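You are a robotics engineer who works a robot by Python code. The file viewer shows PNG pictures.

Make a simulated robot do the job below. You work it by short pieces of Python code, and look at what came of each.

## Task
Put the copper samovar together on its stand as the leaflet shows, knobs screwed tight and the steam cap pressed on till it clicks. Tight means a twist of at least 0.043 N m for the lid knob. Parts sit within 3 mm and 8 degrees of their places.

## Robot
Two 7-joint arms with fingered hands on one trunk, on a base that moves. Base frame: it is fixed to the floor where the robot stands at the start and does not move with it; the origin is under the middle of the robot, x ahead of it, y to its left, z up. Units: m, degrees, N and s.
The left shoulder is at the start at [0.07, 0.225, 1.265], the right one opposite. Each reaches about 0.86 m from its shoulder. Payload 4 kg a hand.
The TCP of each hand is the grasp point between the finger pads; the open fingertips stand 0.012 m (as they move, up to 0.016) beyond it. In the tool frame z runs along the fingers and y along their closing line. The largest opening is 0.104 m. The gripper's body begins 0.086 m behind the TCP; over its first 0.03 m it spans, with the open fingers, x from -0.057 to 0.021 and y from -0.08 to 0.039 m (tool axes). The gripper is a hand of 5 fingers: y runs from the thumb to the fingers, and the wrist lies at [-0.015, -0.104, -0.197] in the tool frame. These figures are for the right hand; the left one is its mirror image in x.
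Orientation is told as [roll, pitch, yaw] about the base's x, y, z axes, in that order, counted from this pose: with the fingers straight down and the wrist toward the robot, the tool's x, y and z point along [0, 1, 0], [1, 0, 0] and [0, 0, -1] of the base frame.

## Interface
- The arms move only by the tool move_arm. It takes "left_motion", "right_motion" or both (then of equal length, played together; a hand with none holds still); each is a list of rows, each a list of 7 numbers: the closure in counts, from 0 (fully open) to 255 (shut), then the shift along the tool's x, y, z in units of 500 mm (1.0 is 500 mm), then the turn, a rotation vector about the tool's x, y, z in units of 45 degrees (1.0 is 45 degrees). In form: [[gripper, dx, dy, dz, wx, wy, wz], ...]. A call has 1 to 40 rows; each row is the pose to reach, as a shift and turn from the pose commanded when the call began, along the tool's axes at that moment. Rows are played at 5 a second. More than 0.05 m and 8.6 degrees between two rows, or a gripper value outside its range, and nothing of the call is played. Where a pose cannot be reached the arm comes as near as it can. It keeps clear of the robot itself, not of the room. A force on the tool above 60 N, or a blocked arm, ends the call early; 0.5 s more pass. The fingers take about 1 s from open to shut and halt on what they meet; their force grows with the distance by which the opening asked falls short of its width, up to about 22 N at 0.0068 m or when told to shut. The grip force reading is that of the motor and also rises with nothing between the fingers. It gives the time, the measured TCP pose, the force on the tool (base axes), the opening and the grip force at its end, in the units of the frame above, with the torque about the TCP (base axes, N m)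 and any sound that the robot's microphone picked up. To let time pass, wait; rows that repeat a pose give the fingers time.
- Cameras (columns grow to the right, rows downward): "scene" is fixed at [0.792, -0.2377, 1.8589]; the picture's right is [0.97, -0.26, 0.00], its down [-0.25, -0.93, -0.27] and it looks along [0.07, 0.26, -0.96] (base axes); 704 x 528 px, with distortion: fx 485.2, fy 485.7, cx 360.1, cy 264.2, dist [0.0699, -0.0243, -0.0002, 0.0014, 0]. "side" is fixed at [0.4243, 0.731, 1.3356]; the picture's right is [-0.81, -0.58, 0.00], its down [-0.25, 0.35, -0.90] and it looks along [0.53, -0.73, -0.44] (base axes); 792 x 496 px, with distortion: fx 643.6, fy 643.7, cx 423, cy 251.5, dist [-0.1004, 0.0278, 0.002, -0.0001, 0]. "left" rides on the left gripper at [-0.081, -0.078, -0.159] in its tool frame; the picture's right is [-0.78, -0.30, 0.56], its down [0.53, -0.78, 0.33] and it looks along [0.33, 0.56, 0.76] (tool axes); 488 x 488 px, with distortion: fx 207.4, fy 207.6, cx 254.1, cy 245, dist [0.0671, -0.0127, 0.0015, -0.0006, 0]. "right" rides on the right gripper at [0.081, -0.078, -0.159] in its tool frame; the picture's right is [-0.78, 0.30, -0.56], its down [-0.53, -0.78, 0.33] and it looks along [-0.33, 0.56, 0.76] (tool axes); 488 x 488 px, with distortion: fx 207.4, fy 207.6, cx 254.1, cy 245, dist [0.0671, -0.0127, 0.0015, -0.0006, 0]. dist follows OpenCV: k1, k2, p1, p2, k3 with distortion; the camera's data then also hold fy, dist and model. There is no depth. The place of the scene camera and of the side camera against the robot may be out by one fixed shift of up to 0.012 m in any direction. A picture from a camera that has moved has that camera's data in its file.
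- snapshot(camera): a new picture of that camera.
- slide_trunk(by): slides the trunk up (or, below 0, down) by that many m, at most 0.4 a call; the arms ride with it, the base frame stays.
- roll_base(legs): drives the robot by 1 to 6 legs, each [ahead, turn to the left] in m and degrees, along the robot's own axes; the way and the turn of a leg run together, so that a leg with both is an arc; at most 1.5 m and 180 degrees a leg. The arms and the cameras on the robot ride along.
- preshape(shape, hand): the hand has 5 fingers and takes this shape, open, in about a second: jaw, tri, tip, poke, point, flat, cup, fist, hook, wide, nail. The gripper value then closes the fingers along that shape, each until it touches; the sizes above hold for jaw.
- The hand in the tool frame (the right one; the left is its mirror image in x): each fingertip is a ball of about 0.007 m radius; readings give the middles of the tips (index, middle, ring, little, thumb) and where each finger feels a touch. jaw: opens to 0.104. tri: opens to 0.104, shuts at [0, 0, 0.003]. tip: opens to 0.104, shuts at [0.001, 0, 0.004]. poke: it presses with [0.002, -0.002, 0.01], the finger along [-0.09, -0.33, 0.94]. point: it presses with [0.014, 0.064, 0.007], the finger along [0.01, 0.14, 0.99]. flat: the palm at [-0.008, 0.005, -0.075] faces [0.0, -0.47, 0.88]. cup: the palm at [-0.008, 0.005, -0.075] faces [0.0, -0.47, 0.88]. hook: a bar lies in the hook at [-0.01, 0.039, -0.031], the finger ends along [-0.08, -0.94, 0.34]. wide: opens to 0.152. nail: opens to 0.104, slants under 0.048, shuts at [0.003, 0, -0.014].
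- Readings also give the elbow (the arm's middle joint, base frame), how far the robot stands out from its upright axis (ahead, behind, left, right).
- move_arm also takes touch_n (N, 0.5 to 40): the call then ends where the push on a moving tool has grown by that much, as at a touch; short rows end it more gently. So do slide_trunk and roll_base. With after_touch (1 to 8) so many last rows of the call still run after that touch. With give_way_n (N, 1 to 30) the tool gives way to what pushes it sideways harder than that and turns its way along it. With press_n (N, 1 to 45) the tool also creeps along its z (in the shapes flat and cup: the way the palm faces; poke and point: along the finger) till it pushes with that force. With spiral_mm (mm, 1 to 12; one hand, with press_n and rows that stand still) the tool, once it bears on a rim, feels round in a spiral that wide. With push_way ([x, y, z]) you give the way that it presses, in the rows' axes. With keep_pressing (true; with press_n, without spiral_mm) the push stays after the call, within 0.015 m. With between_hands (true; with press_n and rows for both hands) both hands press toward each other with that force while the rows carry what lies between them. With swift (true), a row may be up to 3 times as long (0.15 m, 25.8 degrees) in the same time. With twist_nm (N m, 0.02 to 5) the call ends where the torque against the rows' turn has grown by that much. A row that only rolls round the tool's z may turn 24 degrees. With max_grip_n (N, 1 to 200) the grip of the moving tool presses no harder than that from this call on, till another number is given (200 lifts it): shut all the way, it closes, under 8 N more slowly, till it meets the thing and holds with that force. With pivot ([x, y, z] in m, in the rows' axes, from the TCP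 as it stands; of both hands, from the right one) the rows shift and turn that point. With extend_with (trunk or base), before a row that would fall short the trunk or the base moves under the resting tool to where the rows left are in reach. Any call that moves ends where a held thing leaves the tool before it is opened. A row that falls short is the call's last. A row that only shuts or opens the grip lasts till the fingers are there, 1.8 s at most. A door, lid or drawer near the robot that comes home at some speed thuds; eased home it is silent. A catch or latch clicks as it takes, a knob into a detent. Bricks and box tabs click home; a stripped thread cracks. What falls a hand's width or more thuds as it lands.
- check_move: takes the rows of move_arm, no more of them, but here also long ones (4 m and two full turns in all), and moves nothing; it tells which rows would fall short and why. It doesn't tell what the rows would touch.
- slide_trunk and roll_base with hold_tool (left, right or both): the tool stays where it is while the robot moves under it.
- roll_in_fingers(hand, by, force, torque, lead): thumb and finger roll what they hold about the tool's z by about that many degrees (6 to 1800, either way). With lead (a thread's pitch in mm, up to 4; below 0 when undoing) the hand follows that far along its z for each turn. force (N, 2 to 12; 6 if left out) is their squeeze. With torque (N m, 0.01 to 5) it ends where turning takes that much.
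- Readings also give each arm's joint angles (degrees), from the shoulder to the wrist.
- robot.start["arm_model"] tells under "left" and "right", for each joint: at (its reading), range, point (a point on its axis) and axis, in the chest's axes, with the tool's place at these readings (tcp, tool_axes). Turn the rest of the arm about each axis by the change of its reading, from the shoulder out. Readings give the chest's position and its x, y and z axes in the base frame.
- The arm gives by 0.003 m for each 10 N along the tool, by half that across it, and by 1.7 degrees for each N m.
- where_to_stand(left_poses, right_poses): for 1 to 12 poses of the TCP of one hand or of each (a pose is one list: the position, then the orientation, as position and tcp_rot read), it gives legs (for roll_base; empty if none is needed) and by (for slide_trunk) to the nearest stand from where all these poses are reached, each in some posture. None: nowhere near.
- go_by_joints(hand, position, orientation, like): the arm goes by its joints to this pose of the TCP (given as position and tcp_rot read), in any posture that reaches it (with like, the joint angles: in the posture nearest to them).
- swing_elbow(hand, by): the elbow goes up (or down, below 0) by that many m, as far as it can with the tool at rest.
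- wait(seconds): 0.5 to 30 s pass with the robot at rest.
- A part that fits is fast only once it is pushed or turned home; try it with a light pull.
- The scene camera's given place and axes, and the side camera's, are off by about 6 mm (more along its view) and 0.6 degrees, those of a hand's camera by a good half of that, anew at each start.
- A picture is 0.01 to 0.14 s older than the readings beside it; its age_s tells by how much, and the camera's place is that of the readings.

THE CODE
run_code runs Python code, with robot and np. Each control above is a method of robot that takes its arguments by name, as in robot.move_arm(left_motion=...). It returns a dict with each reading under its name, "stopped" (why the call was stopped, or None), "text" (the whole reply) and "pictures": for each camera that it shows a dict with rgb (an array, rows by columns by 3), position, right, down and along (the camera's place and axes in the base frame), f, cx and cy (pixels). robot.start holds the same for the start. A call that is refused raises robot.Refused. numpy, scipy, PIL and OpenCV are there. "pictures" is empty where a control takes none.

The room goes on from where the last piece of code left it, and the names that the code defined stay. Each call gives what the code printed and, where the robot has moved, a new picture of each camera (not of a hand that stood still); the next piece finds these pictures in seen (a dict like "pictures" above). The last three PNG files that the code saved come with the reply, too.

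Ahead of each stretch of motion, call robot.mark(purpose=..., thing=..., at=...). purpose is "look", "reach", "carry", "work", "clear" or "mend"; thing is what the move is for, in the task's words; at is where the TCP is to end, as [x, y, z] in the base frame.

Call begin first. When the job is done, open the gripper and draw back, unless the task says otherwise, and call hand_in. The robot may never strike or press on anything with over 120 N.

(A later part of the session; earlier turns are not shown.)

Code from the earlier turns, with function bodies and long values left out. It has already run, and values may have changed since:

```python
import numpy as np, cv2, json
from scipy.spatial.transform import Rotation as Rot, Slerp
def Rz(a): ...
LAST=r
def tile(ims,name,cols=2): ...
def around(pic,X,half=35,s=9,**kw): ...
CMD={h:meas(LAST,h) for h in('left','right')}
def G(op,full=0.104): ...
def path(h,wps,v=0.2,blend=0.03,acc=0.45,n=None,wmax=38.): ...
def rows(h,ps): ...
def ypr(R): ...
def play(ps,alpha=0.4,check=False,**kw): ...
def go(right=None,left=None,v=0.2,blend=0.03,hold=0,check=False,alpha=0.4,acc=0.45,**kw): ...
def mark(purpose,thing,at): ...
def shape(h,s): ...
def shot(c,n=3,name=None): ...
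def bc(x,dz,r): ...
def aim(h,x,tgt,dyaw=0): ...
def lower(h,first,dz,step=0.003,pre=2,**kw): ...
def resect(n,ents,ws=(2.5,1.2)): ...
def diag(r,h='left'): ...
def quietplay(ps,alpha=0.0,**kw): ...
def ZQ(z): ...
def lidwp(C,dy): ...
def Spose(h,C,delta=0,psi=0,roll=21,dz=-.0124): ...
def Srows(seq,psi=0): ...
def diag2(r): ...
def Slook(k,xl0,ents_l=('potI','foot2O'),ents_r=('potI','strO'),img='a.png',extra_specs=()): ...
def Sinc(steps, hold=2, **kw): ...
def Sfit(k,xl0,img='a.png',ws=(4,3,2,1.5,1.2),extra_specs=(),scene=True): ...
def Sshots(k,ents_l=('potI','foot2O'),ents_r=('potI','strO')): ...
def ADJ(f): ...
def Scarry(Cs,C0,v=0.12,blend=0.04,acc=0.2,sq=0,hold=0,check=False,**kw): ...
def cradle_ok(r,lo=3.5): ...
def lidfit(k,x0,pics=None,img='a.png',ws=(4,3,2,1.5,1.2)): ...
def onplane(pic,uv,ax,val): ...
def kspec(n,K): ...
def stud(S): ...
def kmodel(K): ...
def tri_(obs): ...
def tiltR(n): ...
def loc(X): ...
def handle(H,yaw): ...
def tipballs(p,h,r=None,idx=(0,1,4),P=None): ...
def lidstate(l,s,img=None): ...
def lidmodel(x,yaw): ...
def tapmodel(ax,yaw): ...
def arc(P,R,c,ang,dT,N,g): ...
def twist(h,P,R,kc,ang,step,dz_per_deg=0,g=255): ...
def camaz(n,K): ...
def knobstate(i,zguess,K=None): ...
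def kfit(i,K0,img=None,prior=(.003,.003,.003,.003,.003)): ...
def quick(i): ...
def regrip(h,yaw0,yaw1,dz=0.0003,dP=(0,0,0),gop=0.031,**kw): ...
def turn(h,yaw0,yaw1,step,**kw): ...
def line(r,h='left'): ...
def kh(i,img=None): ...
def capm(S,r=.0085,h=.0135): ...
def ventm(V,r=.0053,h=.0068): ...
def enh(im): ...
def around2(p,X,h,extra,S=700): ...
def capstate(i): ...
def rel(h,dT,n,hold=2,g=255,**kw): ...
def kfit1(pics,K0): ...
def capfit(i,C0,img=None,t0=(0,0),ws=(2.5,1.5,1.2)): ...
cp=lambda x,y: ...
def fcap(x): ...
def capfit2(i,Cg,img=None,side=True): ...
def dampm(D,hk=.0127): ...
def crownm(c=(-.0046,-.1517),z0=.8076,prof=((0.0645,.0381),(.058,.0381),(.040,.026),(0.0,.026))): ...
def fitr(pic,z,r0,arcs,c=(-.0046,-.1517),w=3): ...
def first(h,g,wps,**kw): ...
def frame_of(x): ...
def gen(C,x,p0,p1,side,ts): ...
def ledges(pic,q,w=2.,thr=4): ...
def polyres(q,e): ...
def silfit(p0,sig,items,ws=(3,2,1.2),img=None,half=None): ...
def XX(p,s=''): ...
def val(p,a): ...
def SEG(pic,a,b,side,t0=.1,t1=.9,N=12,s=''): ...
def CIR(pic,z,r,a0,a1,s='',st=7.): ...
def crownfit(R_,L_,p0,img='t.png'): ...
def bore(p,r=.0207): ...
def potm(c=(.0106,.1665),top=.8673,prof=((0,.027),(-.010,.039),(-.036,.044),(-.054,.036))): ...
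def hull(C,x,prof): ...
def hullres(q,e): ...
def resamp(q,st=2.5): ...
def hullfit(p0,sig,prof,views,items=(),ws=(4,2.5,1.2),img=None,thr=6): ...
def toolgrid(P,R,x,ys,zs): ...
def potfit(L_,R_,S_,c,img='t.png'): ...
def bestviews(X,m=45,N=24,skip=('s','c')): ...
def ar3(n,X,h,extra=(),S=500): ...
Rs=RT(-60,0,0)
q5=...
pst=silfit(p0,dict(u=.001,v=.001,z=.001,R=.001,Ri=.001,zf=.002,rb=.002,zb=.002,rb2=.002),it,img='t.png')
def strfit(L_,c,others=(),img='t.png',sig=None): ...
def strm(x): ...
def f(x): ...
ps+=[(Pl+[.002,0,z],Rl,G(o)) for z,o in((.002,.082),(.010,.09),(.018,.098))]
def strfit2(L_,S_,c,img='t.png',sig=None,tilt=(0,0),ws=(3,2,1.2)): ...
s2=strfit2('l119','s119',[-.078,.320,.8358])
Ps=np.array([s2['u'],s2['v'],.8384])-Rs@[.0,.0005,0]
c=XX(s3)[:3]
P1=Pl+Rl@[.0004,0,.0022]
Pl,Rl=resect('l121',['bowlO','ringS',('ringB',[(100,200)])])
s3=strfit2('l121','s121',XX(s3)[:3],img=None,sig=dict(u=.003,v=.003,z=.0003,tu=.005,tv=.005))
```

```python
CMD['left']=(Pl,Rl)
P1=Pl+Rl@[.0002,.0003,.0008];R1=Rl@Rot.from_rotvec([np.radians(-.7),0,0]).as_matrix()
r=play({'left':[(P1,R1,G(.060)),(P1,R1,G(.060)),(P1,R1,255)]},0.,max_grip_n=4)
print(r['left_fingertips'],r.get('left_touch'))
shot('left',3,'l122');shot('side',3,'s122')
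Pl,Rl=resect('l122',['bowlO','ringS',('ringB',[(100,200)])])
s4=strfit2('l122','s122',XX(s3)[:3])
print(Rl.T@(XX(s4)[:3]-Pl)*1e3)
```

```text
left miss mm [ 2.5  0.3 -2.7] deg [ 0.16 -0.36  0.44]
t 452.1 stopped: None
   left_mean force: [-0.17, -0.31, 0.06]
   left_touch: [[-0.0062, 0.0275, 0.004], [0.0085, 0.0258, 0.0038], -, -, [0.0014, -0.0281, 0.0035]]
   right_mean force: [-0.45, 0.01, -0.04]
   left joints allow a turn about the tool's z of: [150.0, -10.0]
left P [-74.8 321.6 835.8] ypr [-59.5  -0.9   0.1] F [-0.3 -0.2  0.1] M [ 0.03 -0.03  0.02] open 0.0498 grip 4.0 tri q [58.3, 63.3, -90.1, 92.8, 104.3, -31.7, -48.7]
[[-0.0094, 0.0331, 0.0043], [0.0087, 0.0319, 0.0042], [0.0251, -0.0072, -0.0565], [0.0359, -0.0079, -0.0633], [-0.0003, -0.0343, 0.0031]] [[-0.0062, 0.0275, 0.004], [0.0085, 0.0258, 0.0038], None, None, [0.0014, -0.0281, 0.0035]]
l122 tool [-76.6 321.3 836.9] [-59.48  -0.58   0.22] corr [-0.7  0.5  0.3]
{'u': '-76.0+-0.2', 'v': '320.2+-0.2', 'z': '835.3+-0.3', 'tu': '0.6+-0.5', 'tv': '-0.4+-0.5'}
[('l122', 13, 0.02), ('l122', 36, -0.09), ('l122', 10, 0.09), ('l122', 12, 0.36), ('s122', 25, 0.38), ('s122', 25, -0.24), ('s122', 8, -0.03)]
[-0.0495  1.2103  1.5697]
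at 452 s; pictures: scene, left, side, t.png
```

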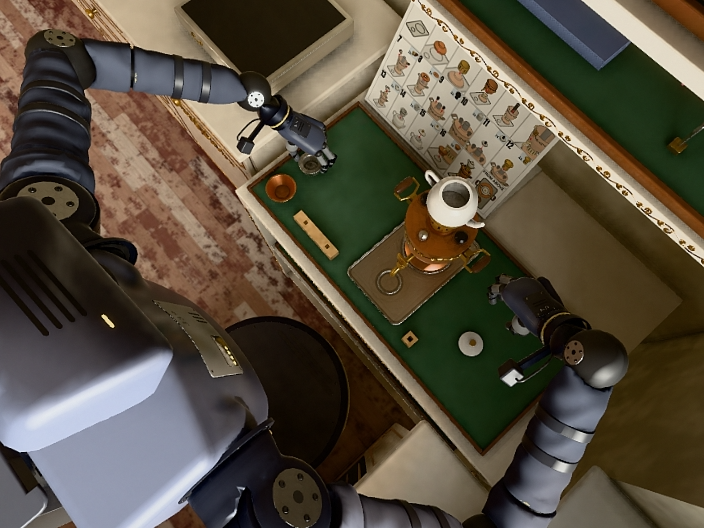

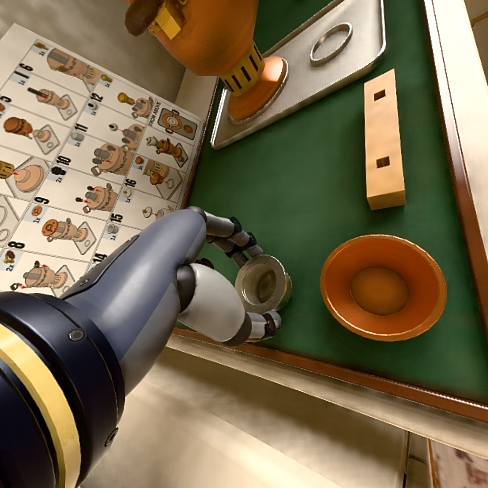

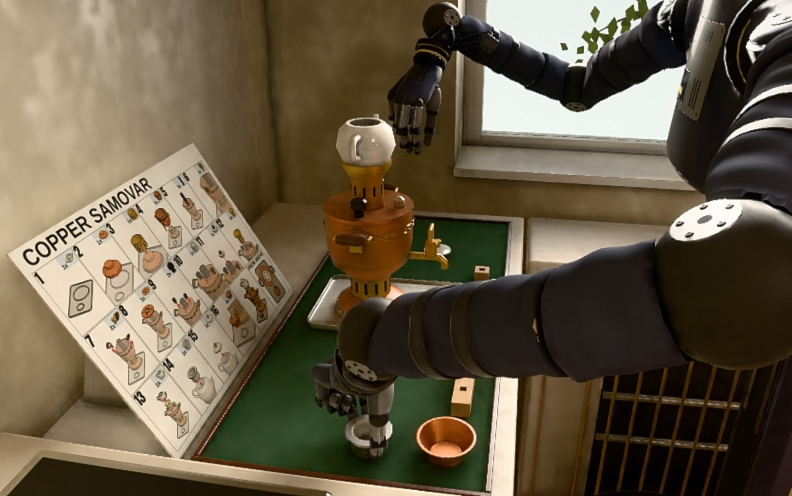

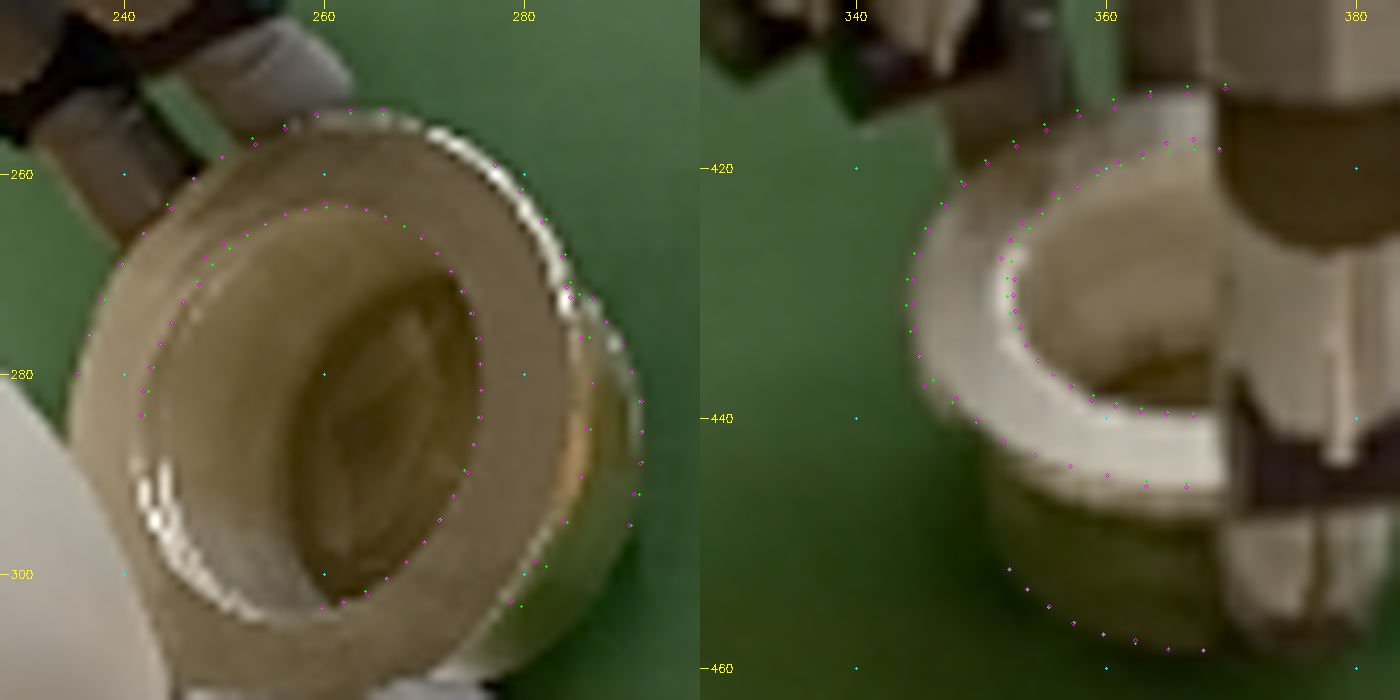

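```python
CMD['left']=(Pl,Rl)
STR=Rl.T@(XX(s4)[:3]-Pl)
Rh=Rz(35)@Rl;Ph=np.array([q5['u'],q5['v'],1.1143+.0282+.008])-Rh@STR
mark('carry','strainer',Ph)
r=go(left=[(Pl+[0,0,.02],Rl)],v=.06,alpha=0.)
print(r['left_fingertips'],r.get('left_touch'))
shot('left',3,'l123')
Pl,Rl=resect('l123',['bowlO','ringS',('ringB',[(100,200)])])
s5=strfit2('l123',None,Pl+Rl@STR);print(Rl.T@(XX(s5)[:3]-Pl)*1e3)
```

```text
left miss mm [ 1.5 -0.4 -0.7] deg [-0.25 -0.01 -0.02]
t 453.1 stopped: None
   left_touch: [[-0.0071, 0.0263, 0.0025], [0.0078, 0.0246, 0.0027], -, -, [0.001, -0.028, 0.0018]]
   left joints allow a turn about the tool's z of: [150.0, -10.0]
left P [-75.2 320.9 856.2] ypr [-59.5  -0.8   0.1] F [ 1.2  1.4 -0.1] M [-0.04 -0.02 -0.02] open 0.0495 grip 4.1 tri q [60.1, 64.8, -89.6, 95.2, 103.0, -33.4, -46.1]
[[-0.0087, 0.0318, 0.0043], [0.0089, 0.032, 0.0038], [0.0247, -0.0063, -0.0617], [0.0362, -0.007, -0.0671], [-0.0003, -0.0343, 0.0031]] [[-0.0071, 0.0263, 0.0025], [0.0078, 0.0246, 0.0027], None, None, [0.001, -0.028, 0.0018]]
l123 tool [-76.4 321.  855.9] [-59.47  -0.56   0.25] corr [-0.6 -0.7 -0.3]
{'u': '-75.7+-0.8', 'v': '320.1+-0.4', 'z': '854.6+-1.3', 'tu': '-0.4+-0.6', 'tv': '-0.2+-1.0'}
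[('l123', 12, 0.04), ('l123', 37, -0.08), ('l123', 10, -0.01), ('l123', 10, 0.36)]
[0.1821 1.0915 1.3216]
at 453 s; pictures: scene, left, side, t.png
```

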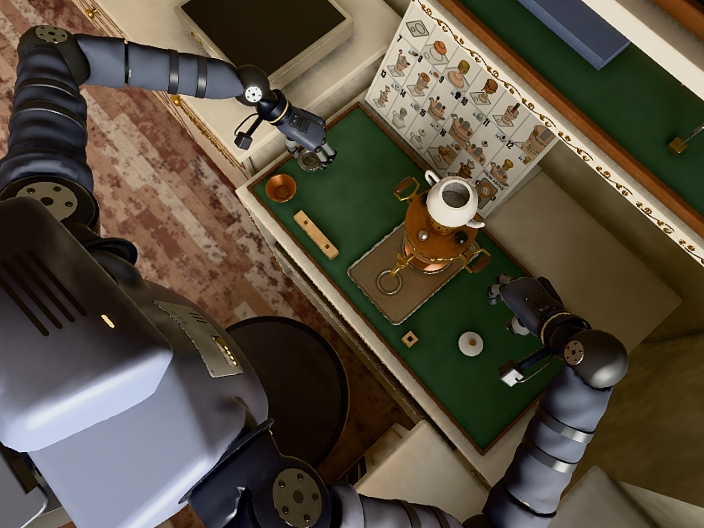

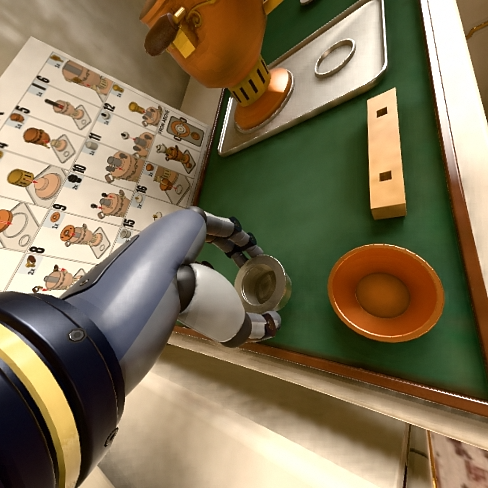

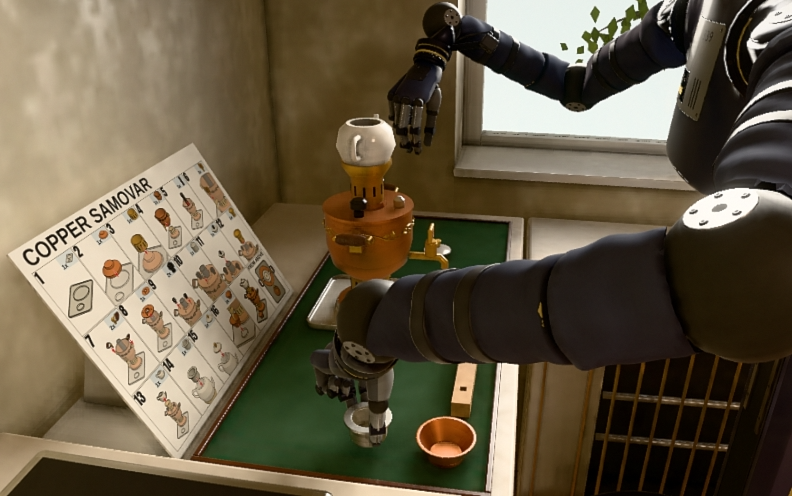

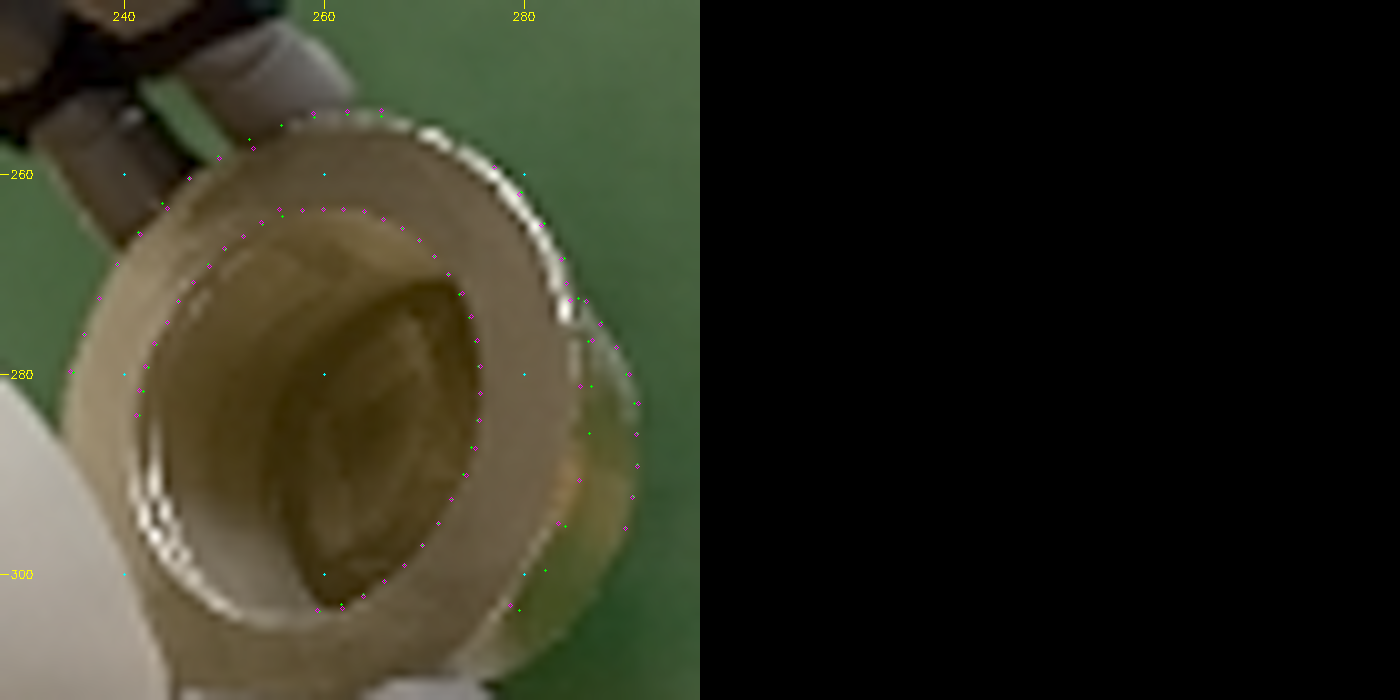

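```python
CMD['left']=(Pl,Rl)
STR=Rl.T@(XX(s5)[:3]-Pl)
Rh=Rz(35)@Rl;Ph=np.array([q5['u'],q5['v'],1.1143+.0282+.009])-Rh@STR
wl=[(Pl+[.002,-.008,.09],Rl),((-.035,.16,1.13),Rz(22)@Rl),((-.012,.06,1.174),Rh),(Ph+[0,.008,.016],Rh),(Ph,Rh)]
ps=path('left',wl,.17,.02,.3)
txt=robot.check_move(left_motion=rows('left',ps))['text'];print(txt)
if txt.startswith('every row'):
    r=play({'left':ps},0.)
    print(r['left_fingertips'],r.get('left_touch'))
    shot('left',3,'l124');shot('right',3,'r124');shot('side',3,'s124')
    X=np.array([0,-.008,1.13])
    tile([around2('r124',X,50,[]),around2('s124',X,45,[]),around2('l124',X,60,[])],'t.png',2)
```

```text
every row is in reach
left fingertips at the last pose, as now bent (base frame): [[1.06, 0.026, 1.153], [1.06, 0.044, 1.153], [1.021, 0.059, 1.219], [1.02, 0.071, 1.224], [0.995, 0.034, 1.153]]
left miss mm [1.4 1.2 3.7] deg [-0.28 -0.24 -0.13]
t 457.1 stopped: None
   left_touch: [[-0.0073, 0.0271, 0.0031], [0.008, 0.0257, 0.0037], -, -, [0.0012, -0.0282, 0.0012]]
   left joints allow a turn about the tool's z of: [120.0, -110.0]
left P [   1.    -7.  1156.5] ypr [-24.6  -0.9   0.1] F [-0.2 -0.6 -1.1] M [-0.01  0.    0.  ] open 0.0491 grip 4.3 tri q [98.0, 17.0, -85.4, 94.4, 67.4, -73.6, 55.7]
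[[-0.0094, 0.0323, 0.0044], [0.0089, 0.032, 0.0038], [0.0247, -0.0063, -0.0617], [0.0377, -0.0072, -0.0675], [-0.0003, -0.0333, 0.0034]] [[-0.0073, 0.0271, 0.0031], [0.008, 0.0257, 0.0037], None, None, [0.0012, -0.0282, 0.0012]]
at 457 s; pictures: scene, left, side, t.png
```

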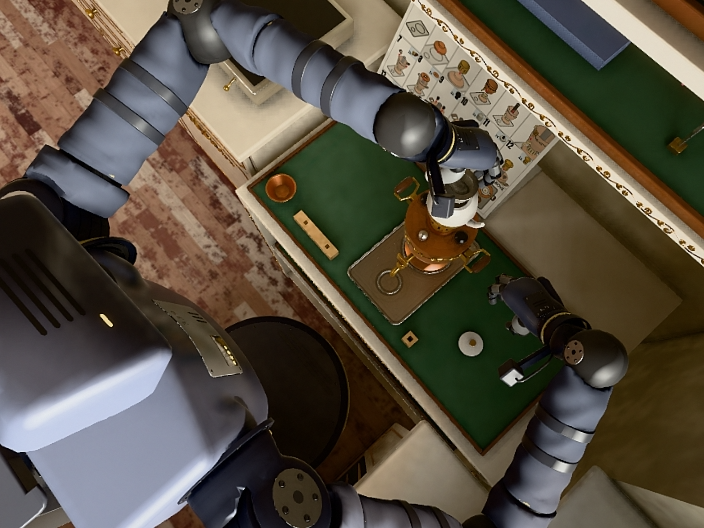

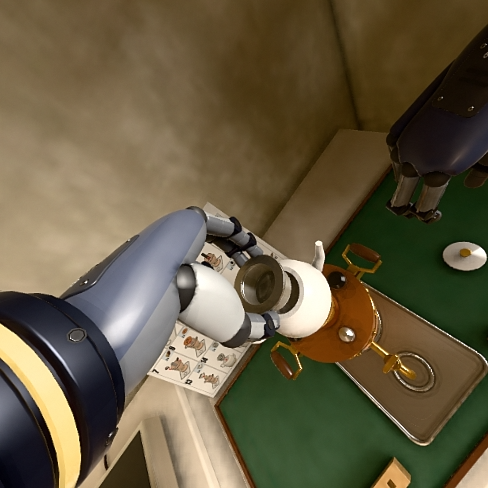

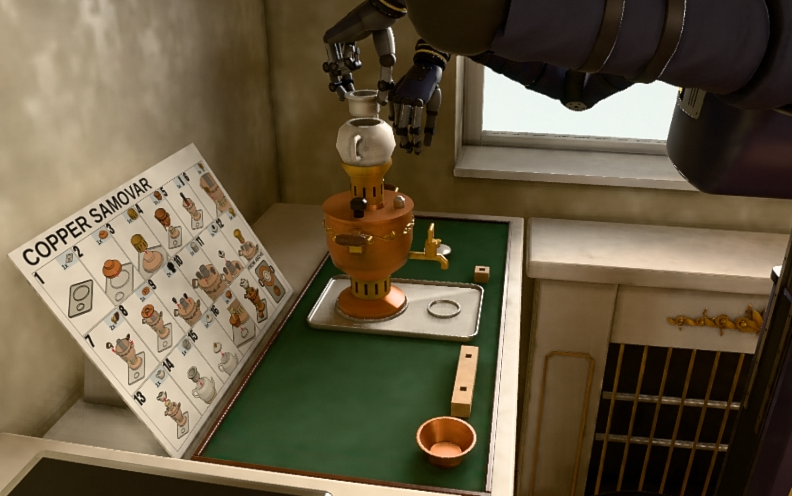

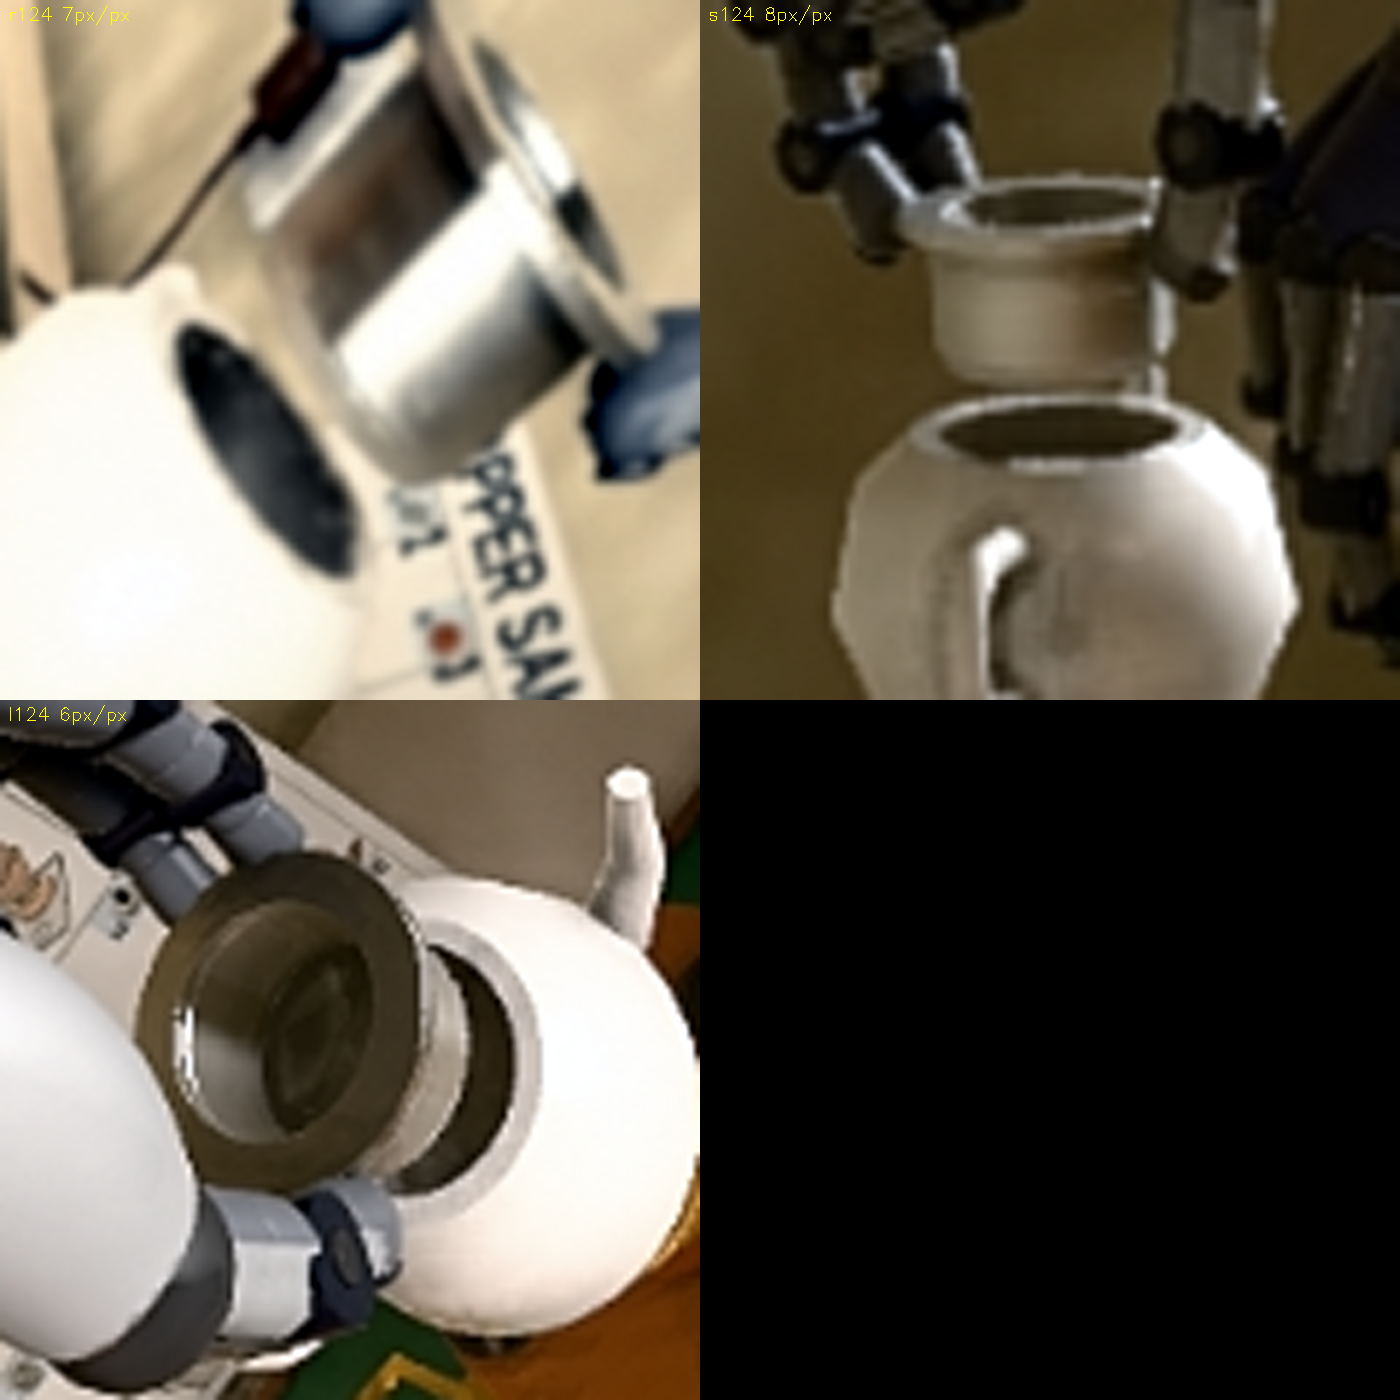

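```python
Pr,Rr=resect('r124',['tlidO','ringS',('lid3O',[(170,300)]),'pot2I'])
Pl,Rl=resect('l124',['tlidO',('ringS',[(100,330)]),('lid3O',[(150,280)]),('pot2I',[(130,290)])])
def strfit3(L_,R_,S_,c,img='t.png',bottom=True):
    p0=dict(pst);p0.update(u=c[0],v=c[1],z=c[2],zb=-.0245,rb=.022,up=q5['u'],vp=q5['v'],zp=q5['z'],ri=.0228);a=camaz(L_,c);b=camaz(R_,c);e=camaz(S_,c)
    it=[CIR(L_,0,'R',a+110,a+260),CIR(L_,0,'Ri',a-120,a+200),CIR(L_,'zf','R',a-20,a+70),CIR(S_,0,'Ri',e-50,e+260),CIR(R_,0,'R',b+110,b+250)]
    if bottom: it+=[CIR(L_,'zb','rb',a-40,a+60),CIR(L_,0,'ri',a-70,a+70,s='p'),CIR(S_,0,'ri',0,355,s='p'),CIR(R_,0,'ri',0,355,s='p')]
    for sd in(1,-1): it+=[SEG(n,(-.008,'rb'),('zb','rb'),sd,.1,.9,N=8) for n in (R_,S_)]
    p=silfit(p0,dict(u=.003,v=.003,z=.003,tu=.06,tv=.06,rb=.001,zb=.002,up=.001,vp=.001,zp=.001),it,img=img)
    print('bottom',(bc(XX(p),-.028,0)[:3]*1e3).round(1));return p
s6=strfit3('l124','r124','s124',Pl+Rl@STR);print(Rl.T@(XX(s6)[:3]-Pl)*1e3)
```

```text
r124 tool [ -48.3 -204.6 1028.6] [70.23 -0.16 -0.32] corr [-0.5  0.3 -1.2]
l124 tool [   0.2   -7.9 1156.6] [-24.61  -0.98  -0.02] corr [0.  0.1 0.1]
{'u': '1.0+-0.2', 'v': '-7.8+-0.2', 'z': '1156.8+-0.2', 'tu': '1.9+-0.4', 'tv': '3.3+-0.5', 'rb': '22.1+-0.2', 'zb': '-24.8+-0.6', 'up': '0.6+-0.2', 'vp': '-9.3+-0.3', 'zp': '1114.9+-0.1'}
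[('l124', 20, -0.04), ('l124', 45, -0.33), ('l124', 11, 0.13), ('s124', 44, -0.3), ('r124', 19, 0.33), ('l124', 14, 0.02), ('l124', 20, 0.14), ('s124', 50, 0.0), ('r124', 48, 0.1), ('r124', 8, -0.2), ('s124', 6, -0.4), ('r124', 8, -0.07), ('s124', 8, -0.55)]
bottom [   0.1   -9.4 1128.9]
[ 0.5288  0.7221 -0.2556]
at 457 s; pictures: t.png
```

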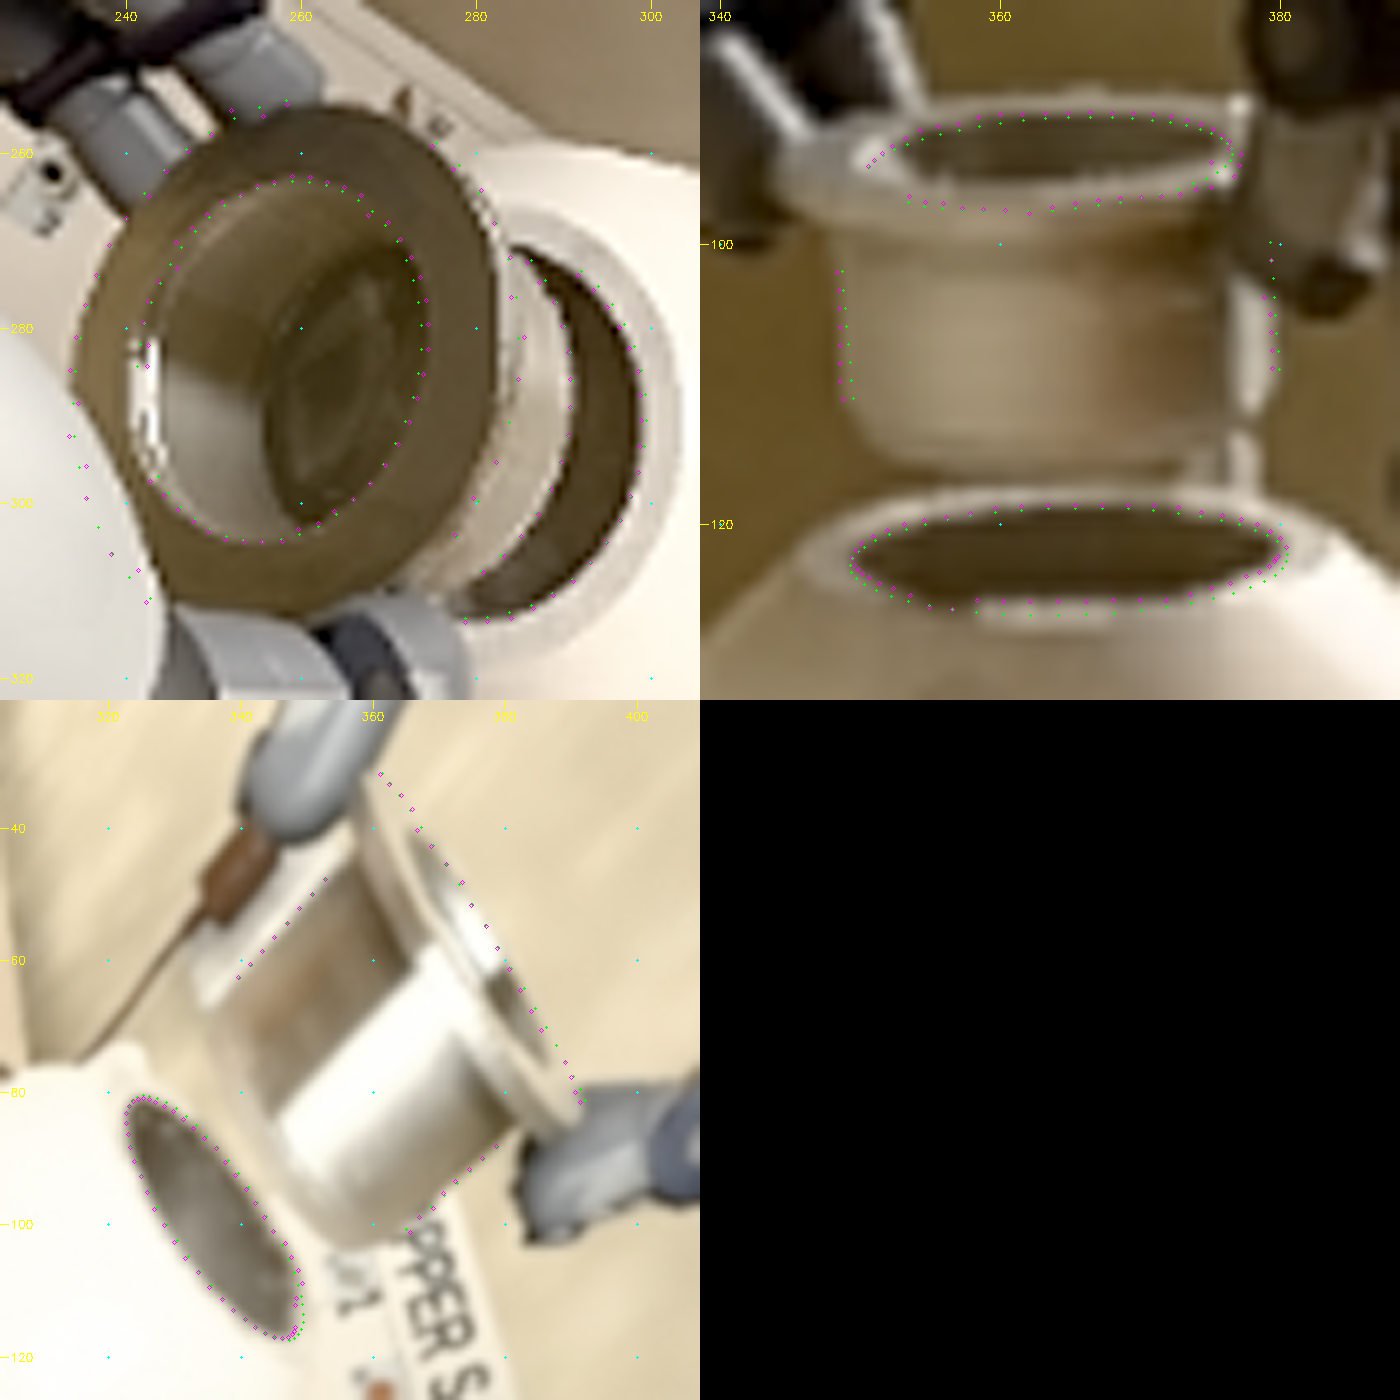

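```python
def strfit3(L_,R_,S_,c,img='t.png',bottom=True):
    p0=dict(pst);p0.update(u=c[0],v=c[1],z=c[2],zb=-.0248,rb=.022,up=q5['u'],vp=q5['v'],zp=q5['z'],ri=.0228);a=camaz(L_,c);b=camaz(R_,c);e=camaz(S_,c)
    it=[CIR(L_,0,'R',a+100,a+205),CIR(L_,0,'Ri',a-120,a+200),CIR(L_,0,'R',a-20,a+70),CIR(S_,0,'R',e+120,e+220),CIR(R_,0,'R',b+110,b+250)]
    if bottom: it+=[CIR(L_,'zb','rb',a-40,a+60),CIR(L_,0,'ri',a-70,a+70,s='p'),CIR(S_,0,'ri',0,355,s='p'),CIR(R_,0,'ri',0,355,s='p')]
    it+=[SEG(S_,(-.008,'rb'),('zb','rb'),sd,.3,.9,N=8) for sd in (1,-1)]+[SEG(R_,(-.008,'rb'),('zb','rb'),1,.1,.9,N=8)]
    p=silfit(p0,dict(u=.002,v=.002,z=.002,tu=.04,tv=.04,rb=.0005,zb=.001,up=.001,vp=.001,zp=.001),it,img=img,ws=(2,1.2))
    print('bottom',(bc(XX(p),-.028,0)[:3]*1e3).round(1));return p
s6=strfit3('l124','r124','s124',Pl+Rl@STR);print(Rl.T@(XX(s6)[:3]-Pl)*1e3)
```

```text
{'u': '1.5+-0.2', 'v': '-7.6+-0.2', 'z': '1155.9+-0.2', 'tu': '1.5+-0.4', 'tv': '1.3+-0.4', 'rb': '22.1+-0.2', 'zb': '-25.3+-0.6', 'up': '0.6+-0.2', 'vp': '-9.3+-0.3', 'zp': '1114.9+-0.1'}
[('l124', 15, -0.13), ('l124', 44, -0.32), ('l124', 12, 0.23), ('s124', 14, 0.1), ('r124', 18, 0.07), ('l124', 14, -0.03), ('l124', 20, 0.15), ('s124', 50, 0.01), ('r124', 48, 0.1), ('s124', 8, 0.12), ('s124', 8, -0.02), ('r124', 8, -0.11)]
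bottom [   0.8   -8.2 1127.9]
[0.9084 1.058  0.7008]
at 457 s; pictures: t.png
```

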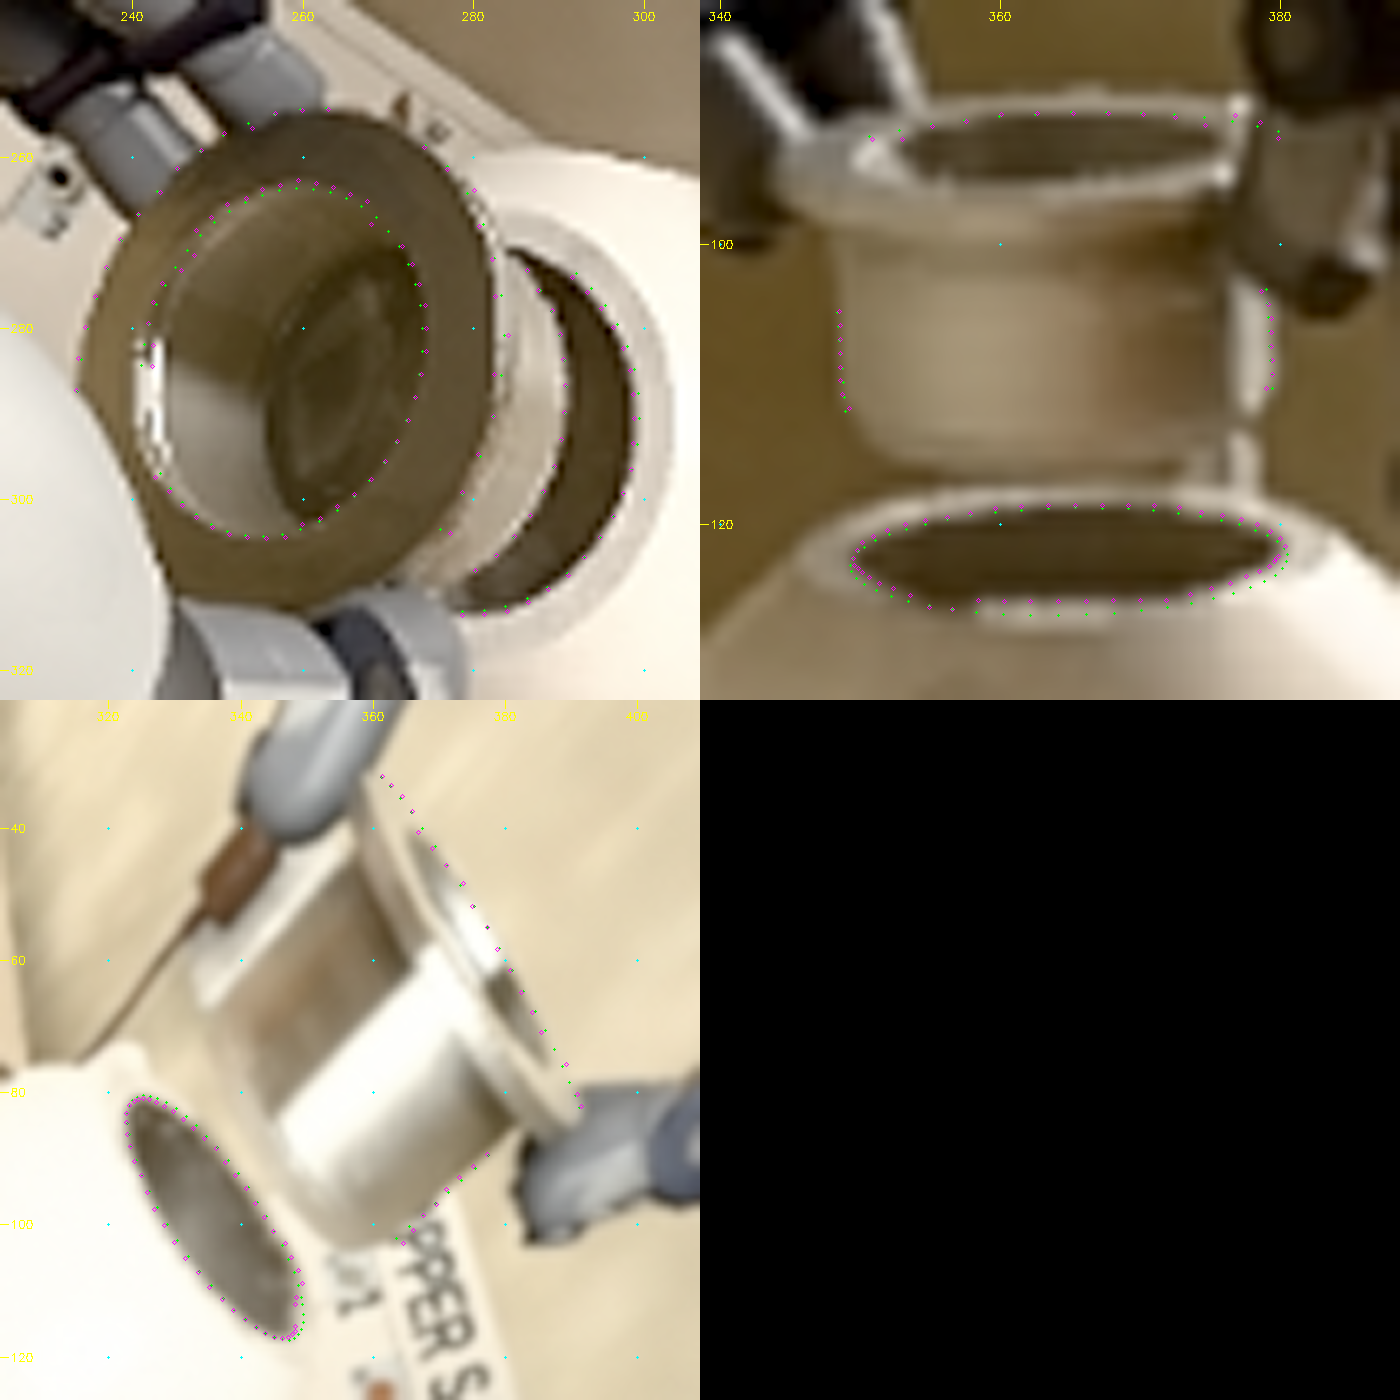

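```python
CMD['left']=(Pl,Rl)
xb=XX(s6);xb[:3]=bc(xb,-.028,0)[:3];xb[3:]*=.7
P1,R1=aim('left',xb,(.0006,-.0090,xb[2]-.007))
print(P1*1e3,ypr(R1))
r=lower('left',(P1,R1),.014,step=.003,pre=2,touch_n=2.2,alpha=0.)
shot('left',3,'l125');shot('right',3,'r125');shot('side',3,'s125')
Pl,Rl=resect('l125',['tlidO',('ringS',[(100,330)]),('lid3O',[(150,280)])])
Pr,Rr=resect('r125',['tlidO','ringS',('lid3O',[(170,300)])])
X=np.array([0,-.008,1.12])
tile([around2('r125',X,50,[]),around2('s125',X,45,[]),around2('l125',X,60,[])],'t2.png',2)
s7=strfit3('l125','r125','s125',Pl+Rl@[.0009,.001,.0007],bottom=False,img=None);print(Rl.T@(XX(s7)[:3]-Pl)*1e3)
```

```text
[  -0.5396   -9.1987 1149.5571] [-24.6376  -1.5645   1.2619]
left miss mm [-1.3  3.5  0.7] deg [-0.31  0.43 -0.07]
t 459.0 stopped: None
   left_touch: [[-0.0072, 0.0262, 0.0031], [0.0085, 0.0254, 0.0028], -, -, [-0.001, -0.0273, 0.0016]]
   left joints allow a turn about the tool's z of: [130.0, -110.0]
left P [  -1.8   -5.7 1136.3] ypr [-24.7  -1.3   0.8] F [-0.1 -1.3  0.4] M [-0.01 -0.03  0.01] open 0.0492 grip 4.1 tri q [96.2, 17.1, -86.9, 96.0, 64.3, -72.9, 57.4]
l125 tool [  -2.1   -8.2 1135.5] [-24.64  -1.32   0.97] corr [ 0.4  0.1 -0.3]
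r125 tool [ -48.3 -204.8 1029. ] [70.21 -0.19 -0.32] corr [-0.4  0.3 -1. ]
{'u': '-0.9+-0.2', 'v': '-8.3+-0.2', 'z': '1135.0+-0.2', 'tu': '-0.3+-0.4', 'tv': '-1.7+-0.4', 'rb': '21.7+-0.2', 'zb': '-24.8+-1.2', 'up': '0.8+-1.2', 'vp': '-8.5+-1.2', 'zp': '1114.3+-1.2'}
[('l125', 15, 0.11), ('l125', 45, -0.38), ('l125', 12, 0.3), ('s125', 14, 0.13), ('r125', 17, -0.11), ('s125', 4, 0.04), ('s125', 8, 0.11), ('r125', 7, -0.01)]
bottom [  -0.8   -7.4 1107. ]
[0.3987 1.1293 0.5796]
at 459 s; pictures: scene, left, side, t2.png
```

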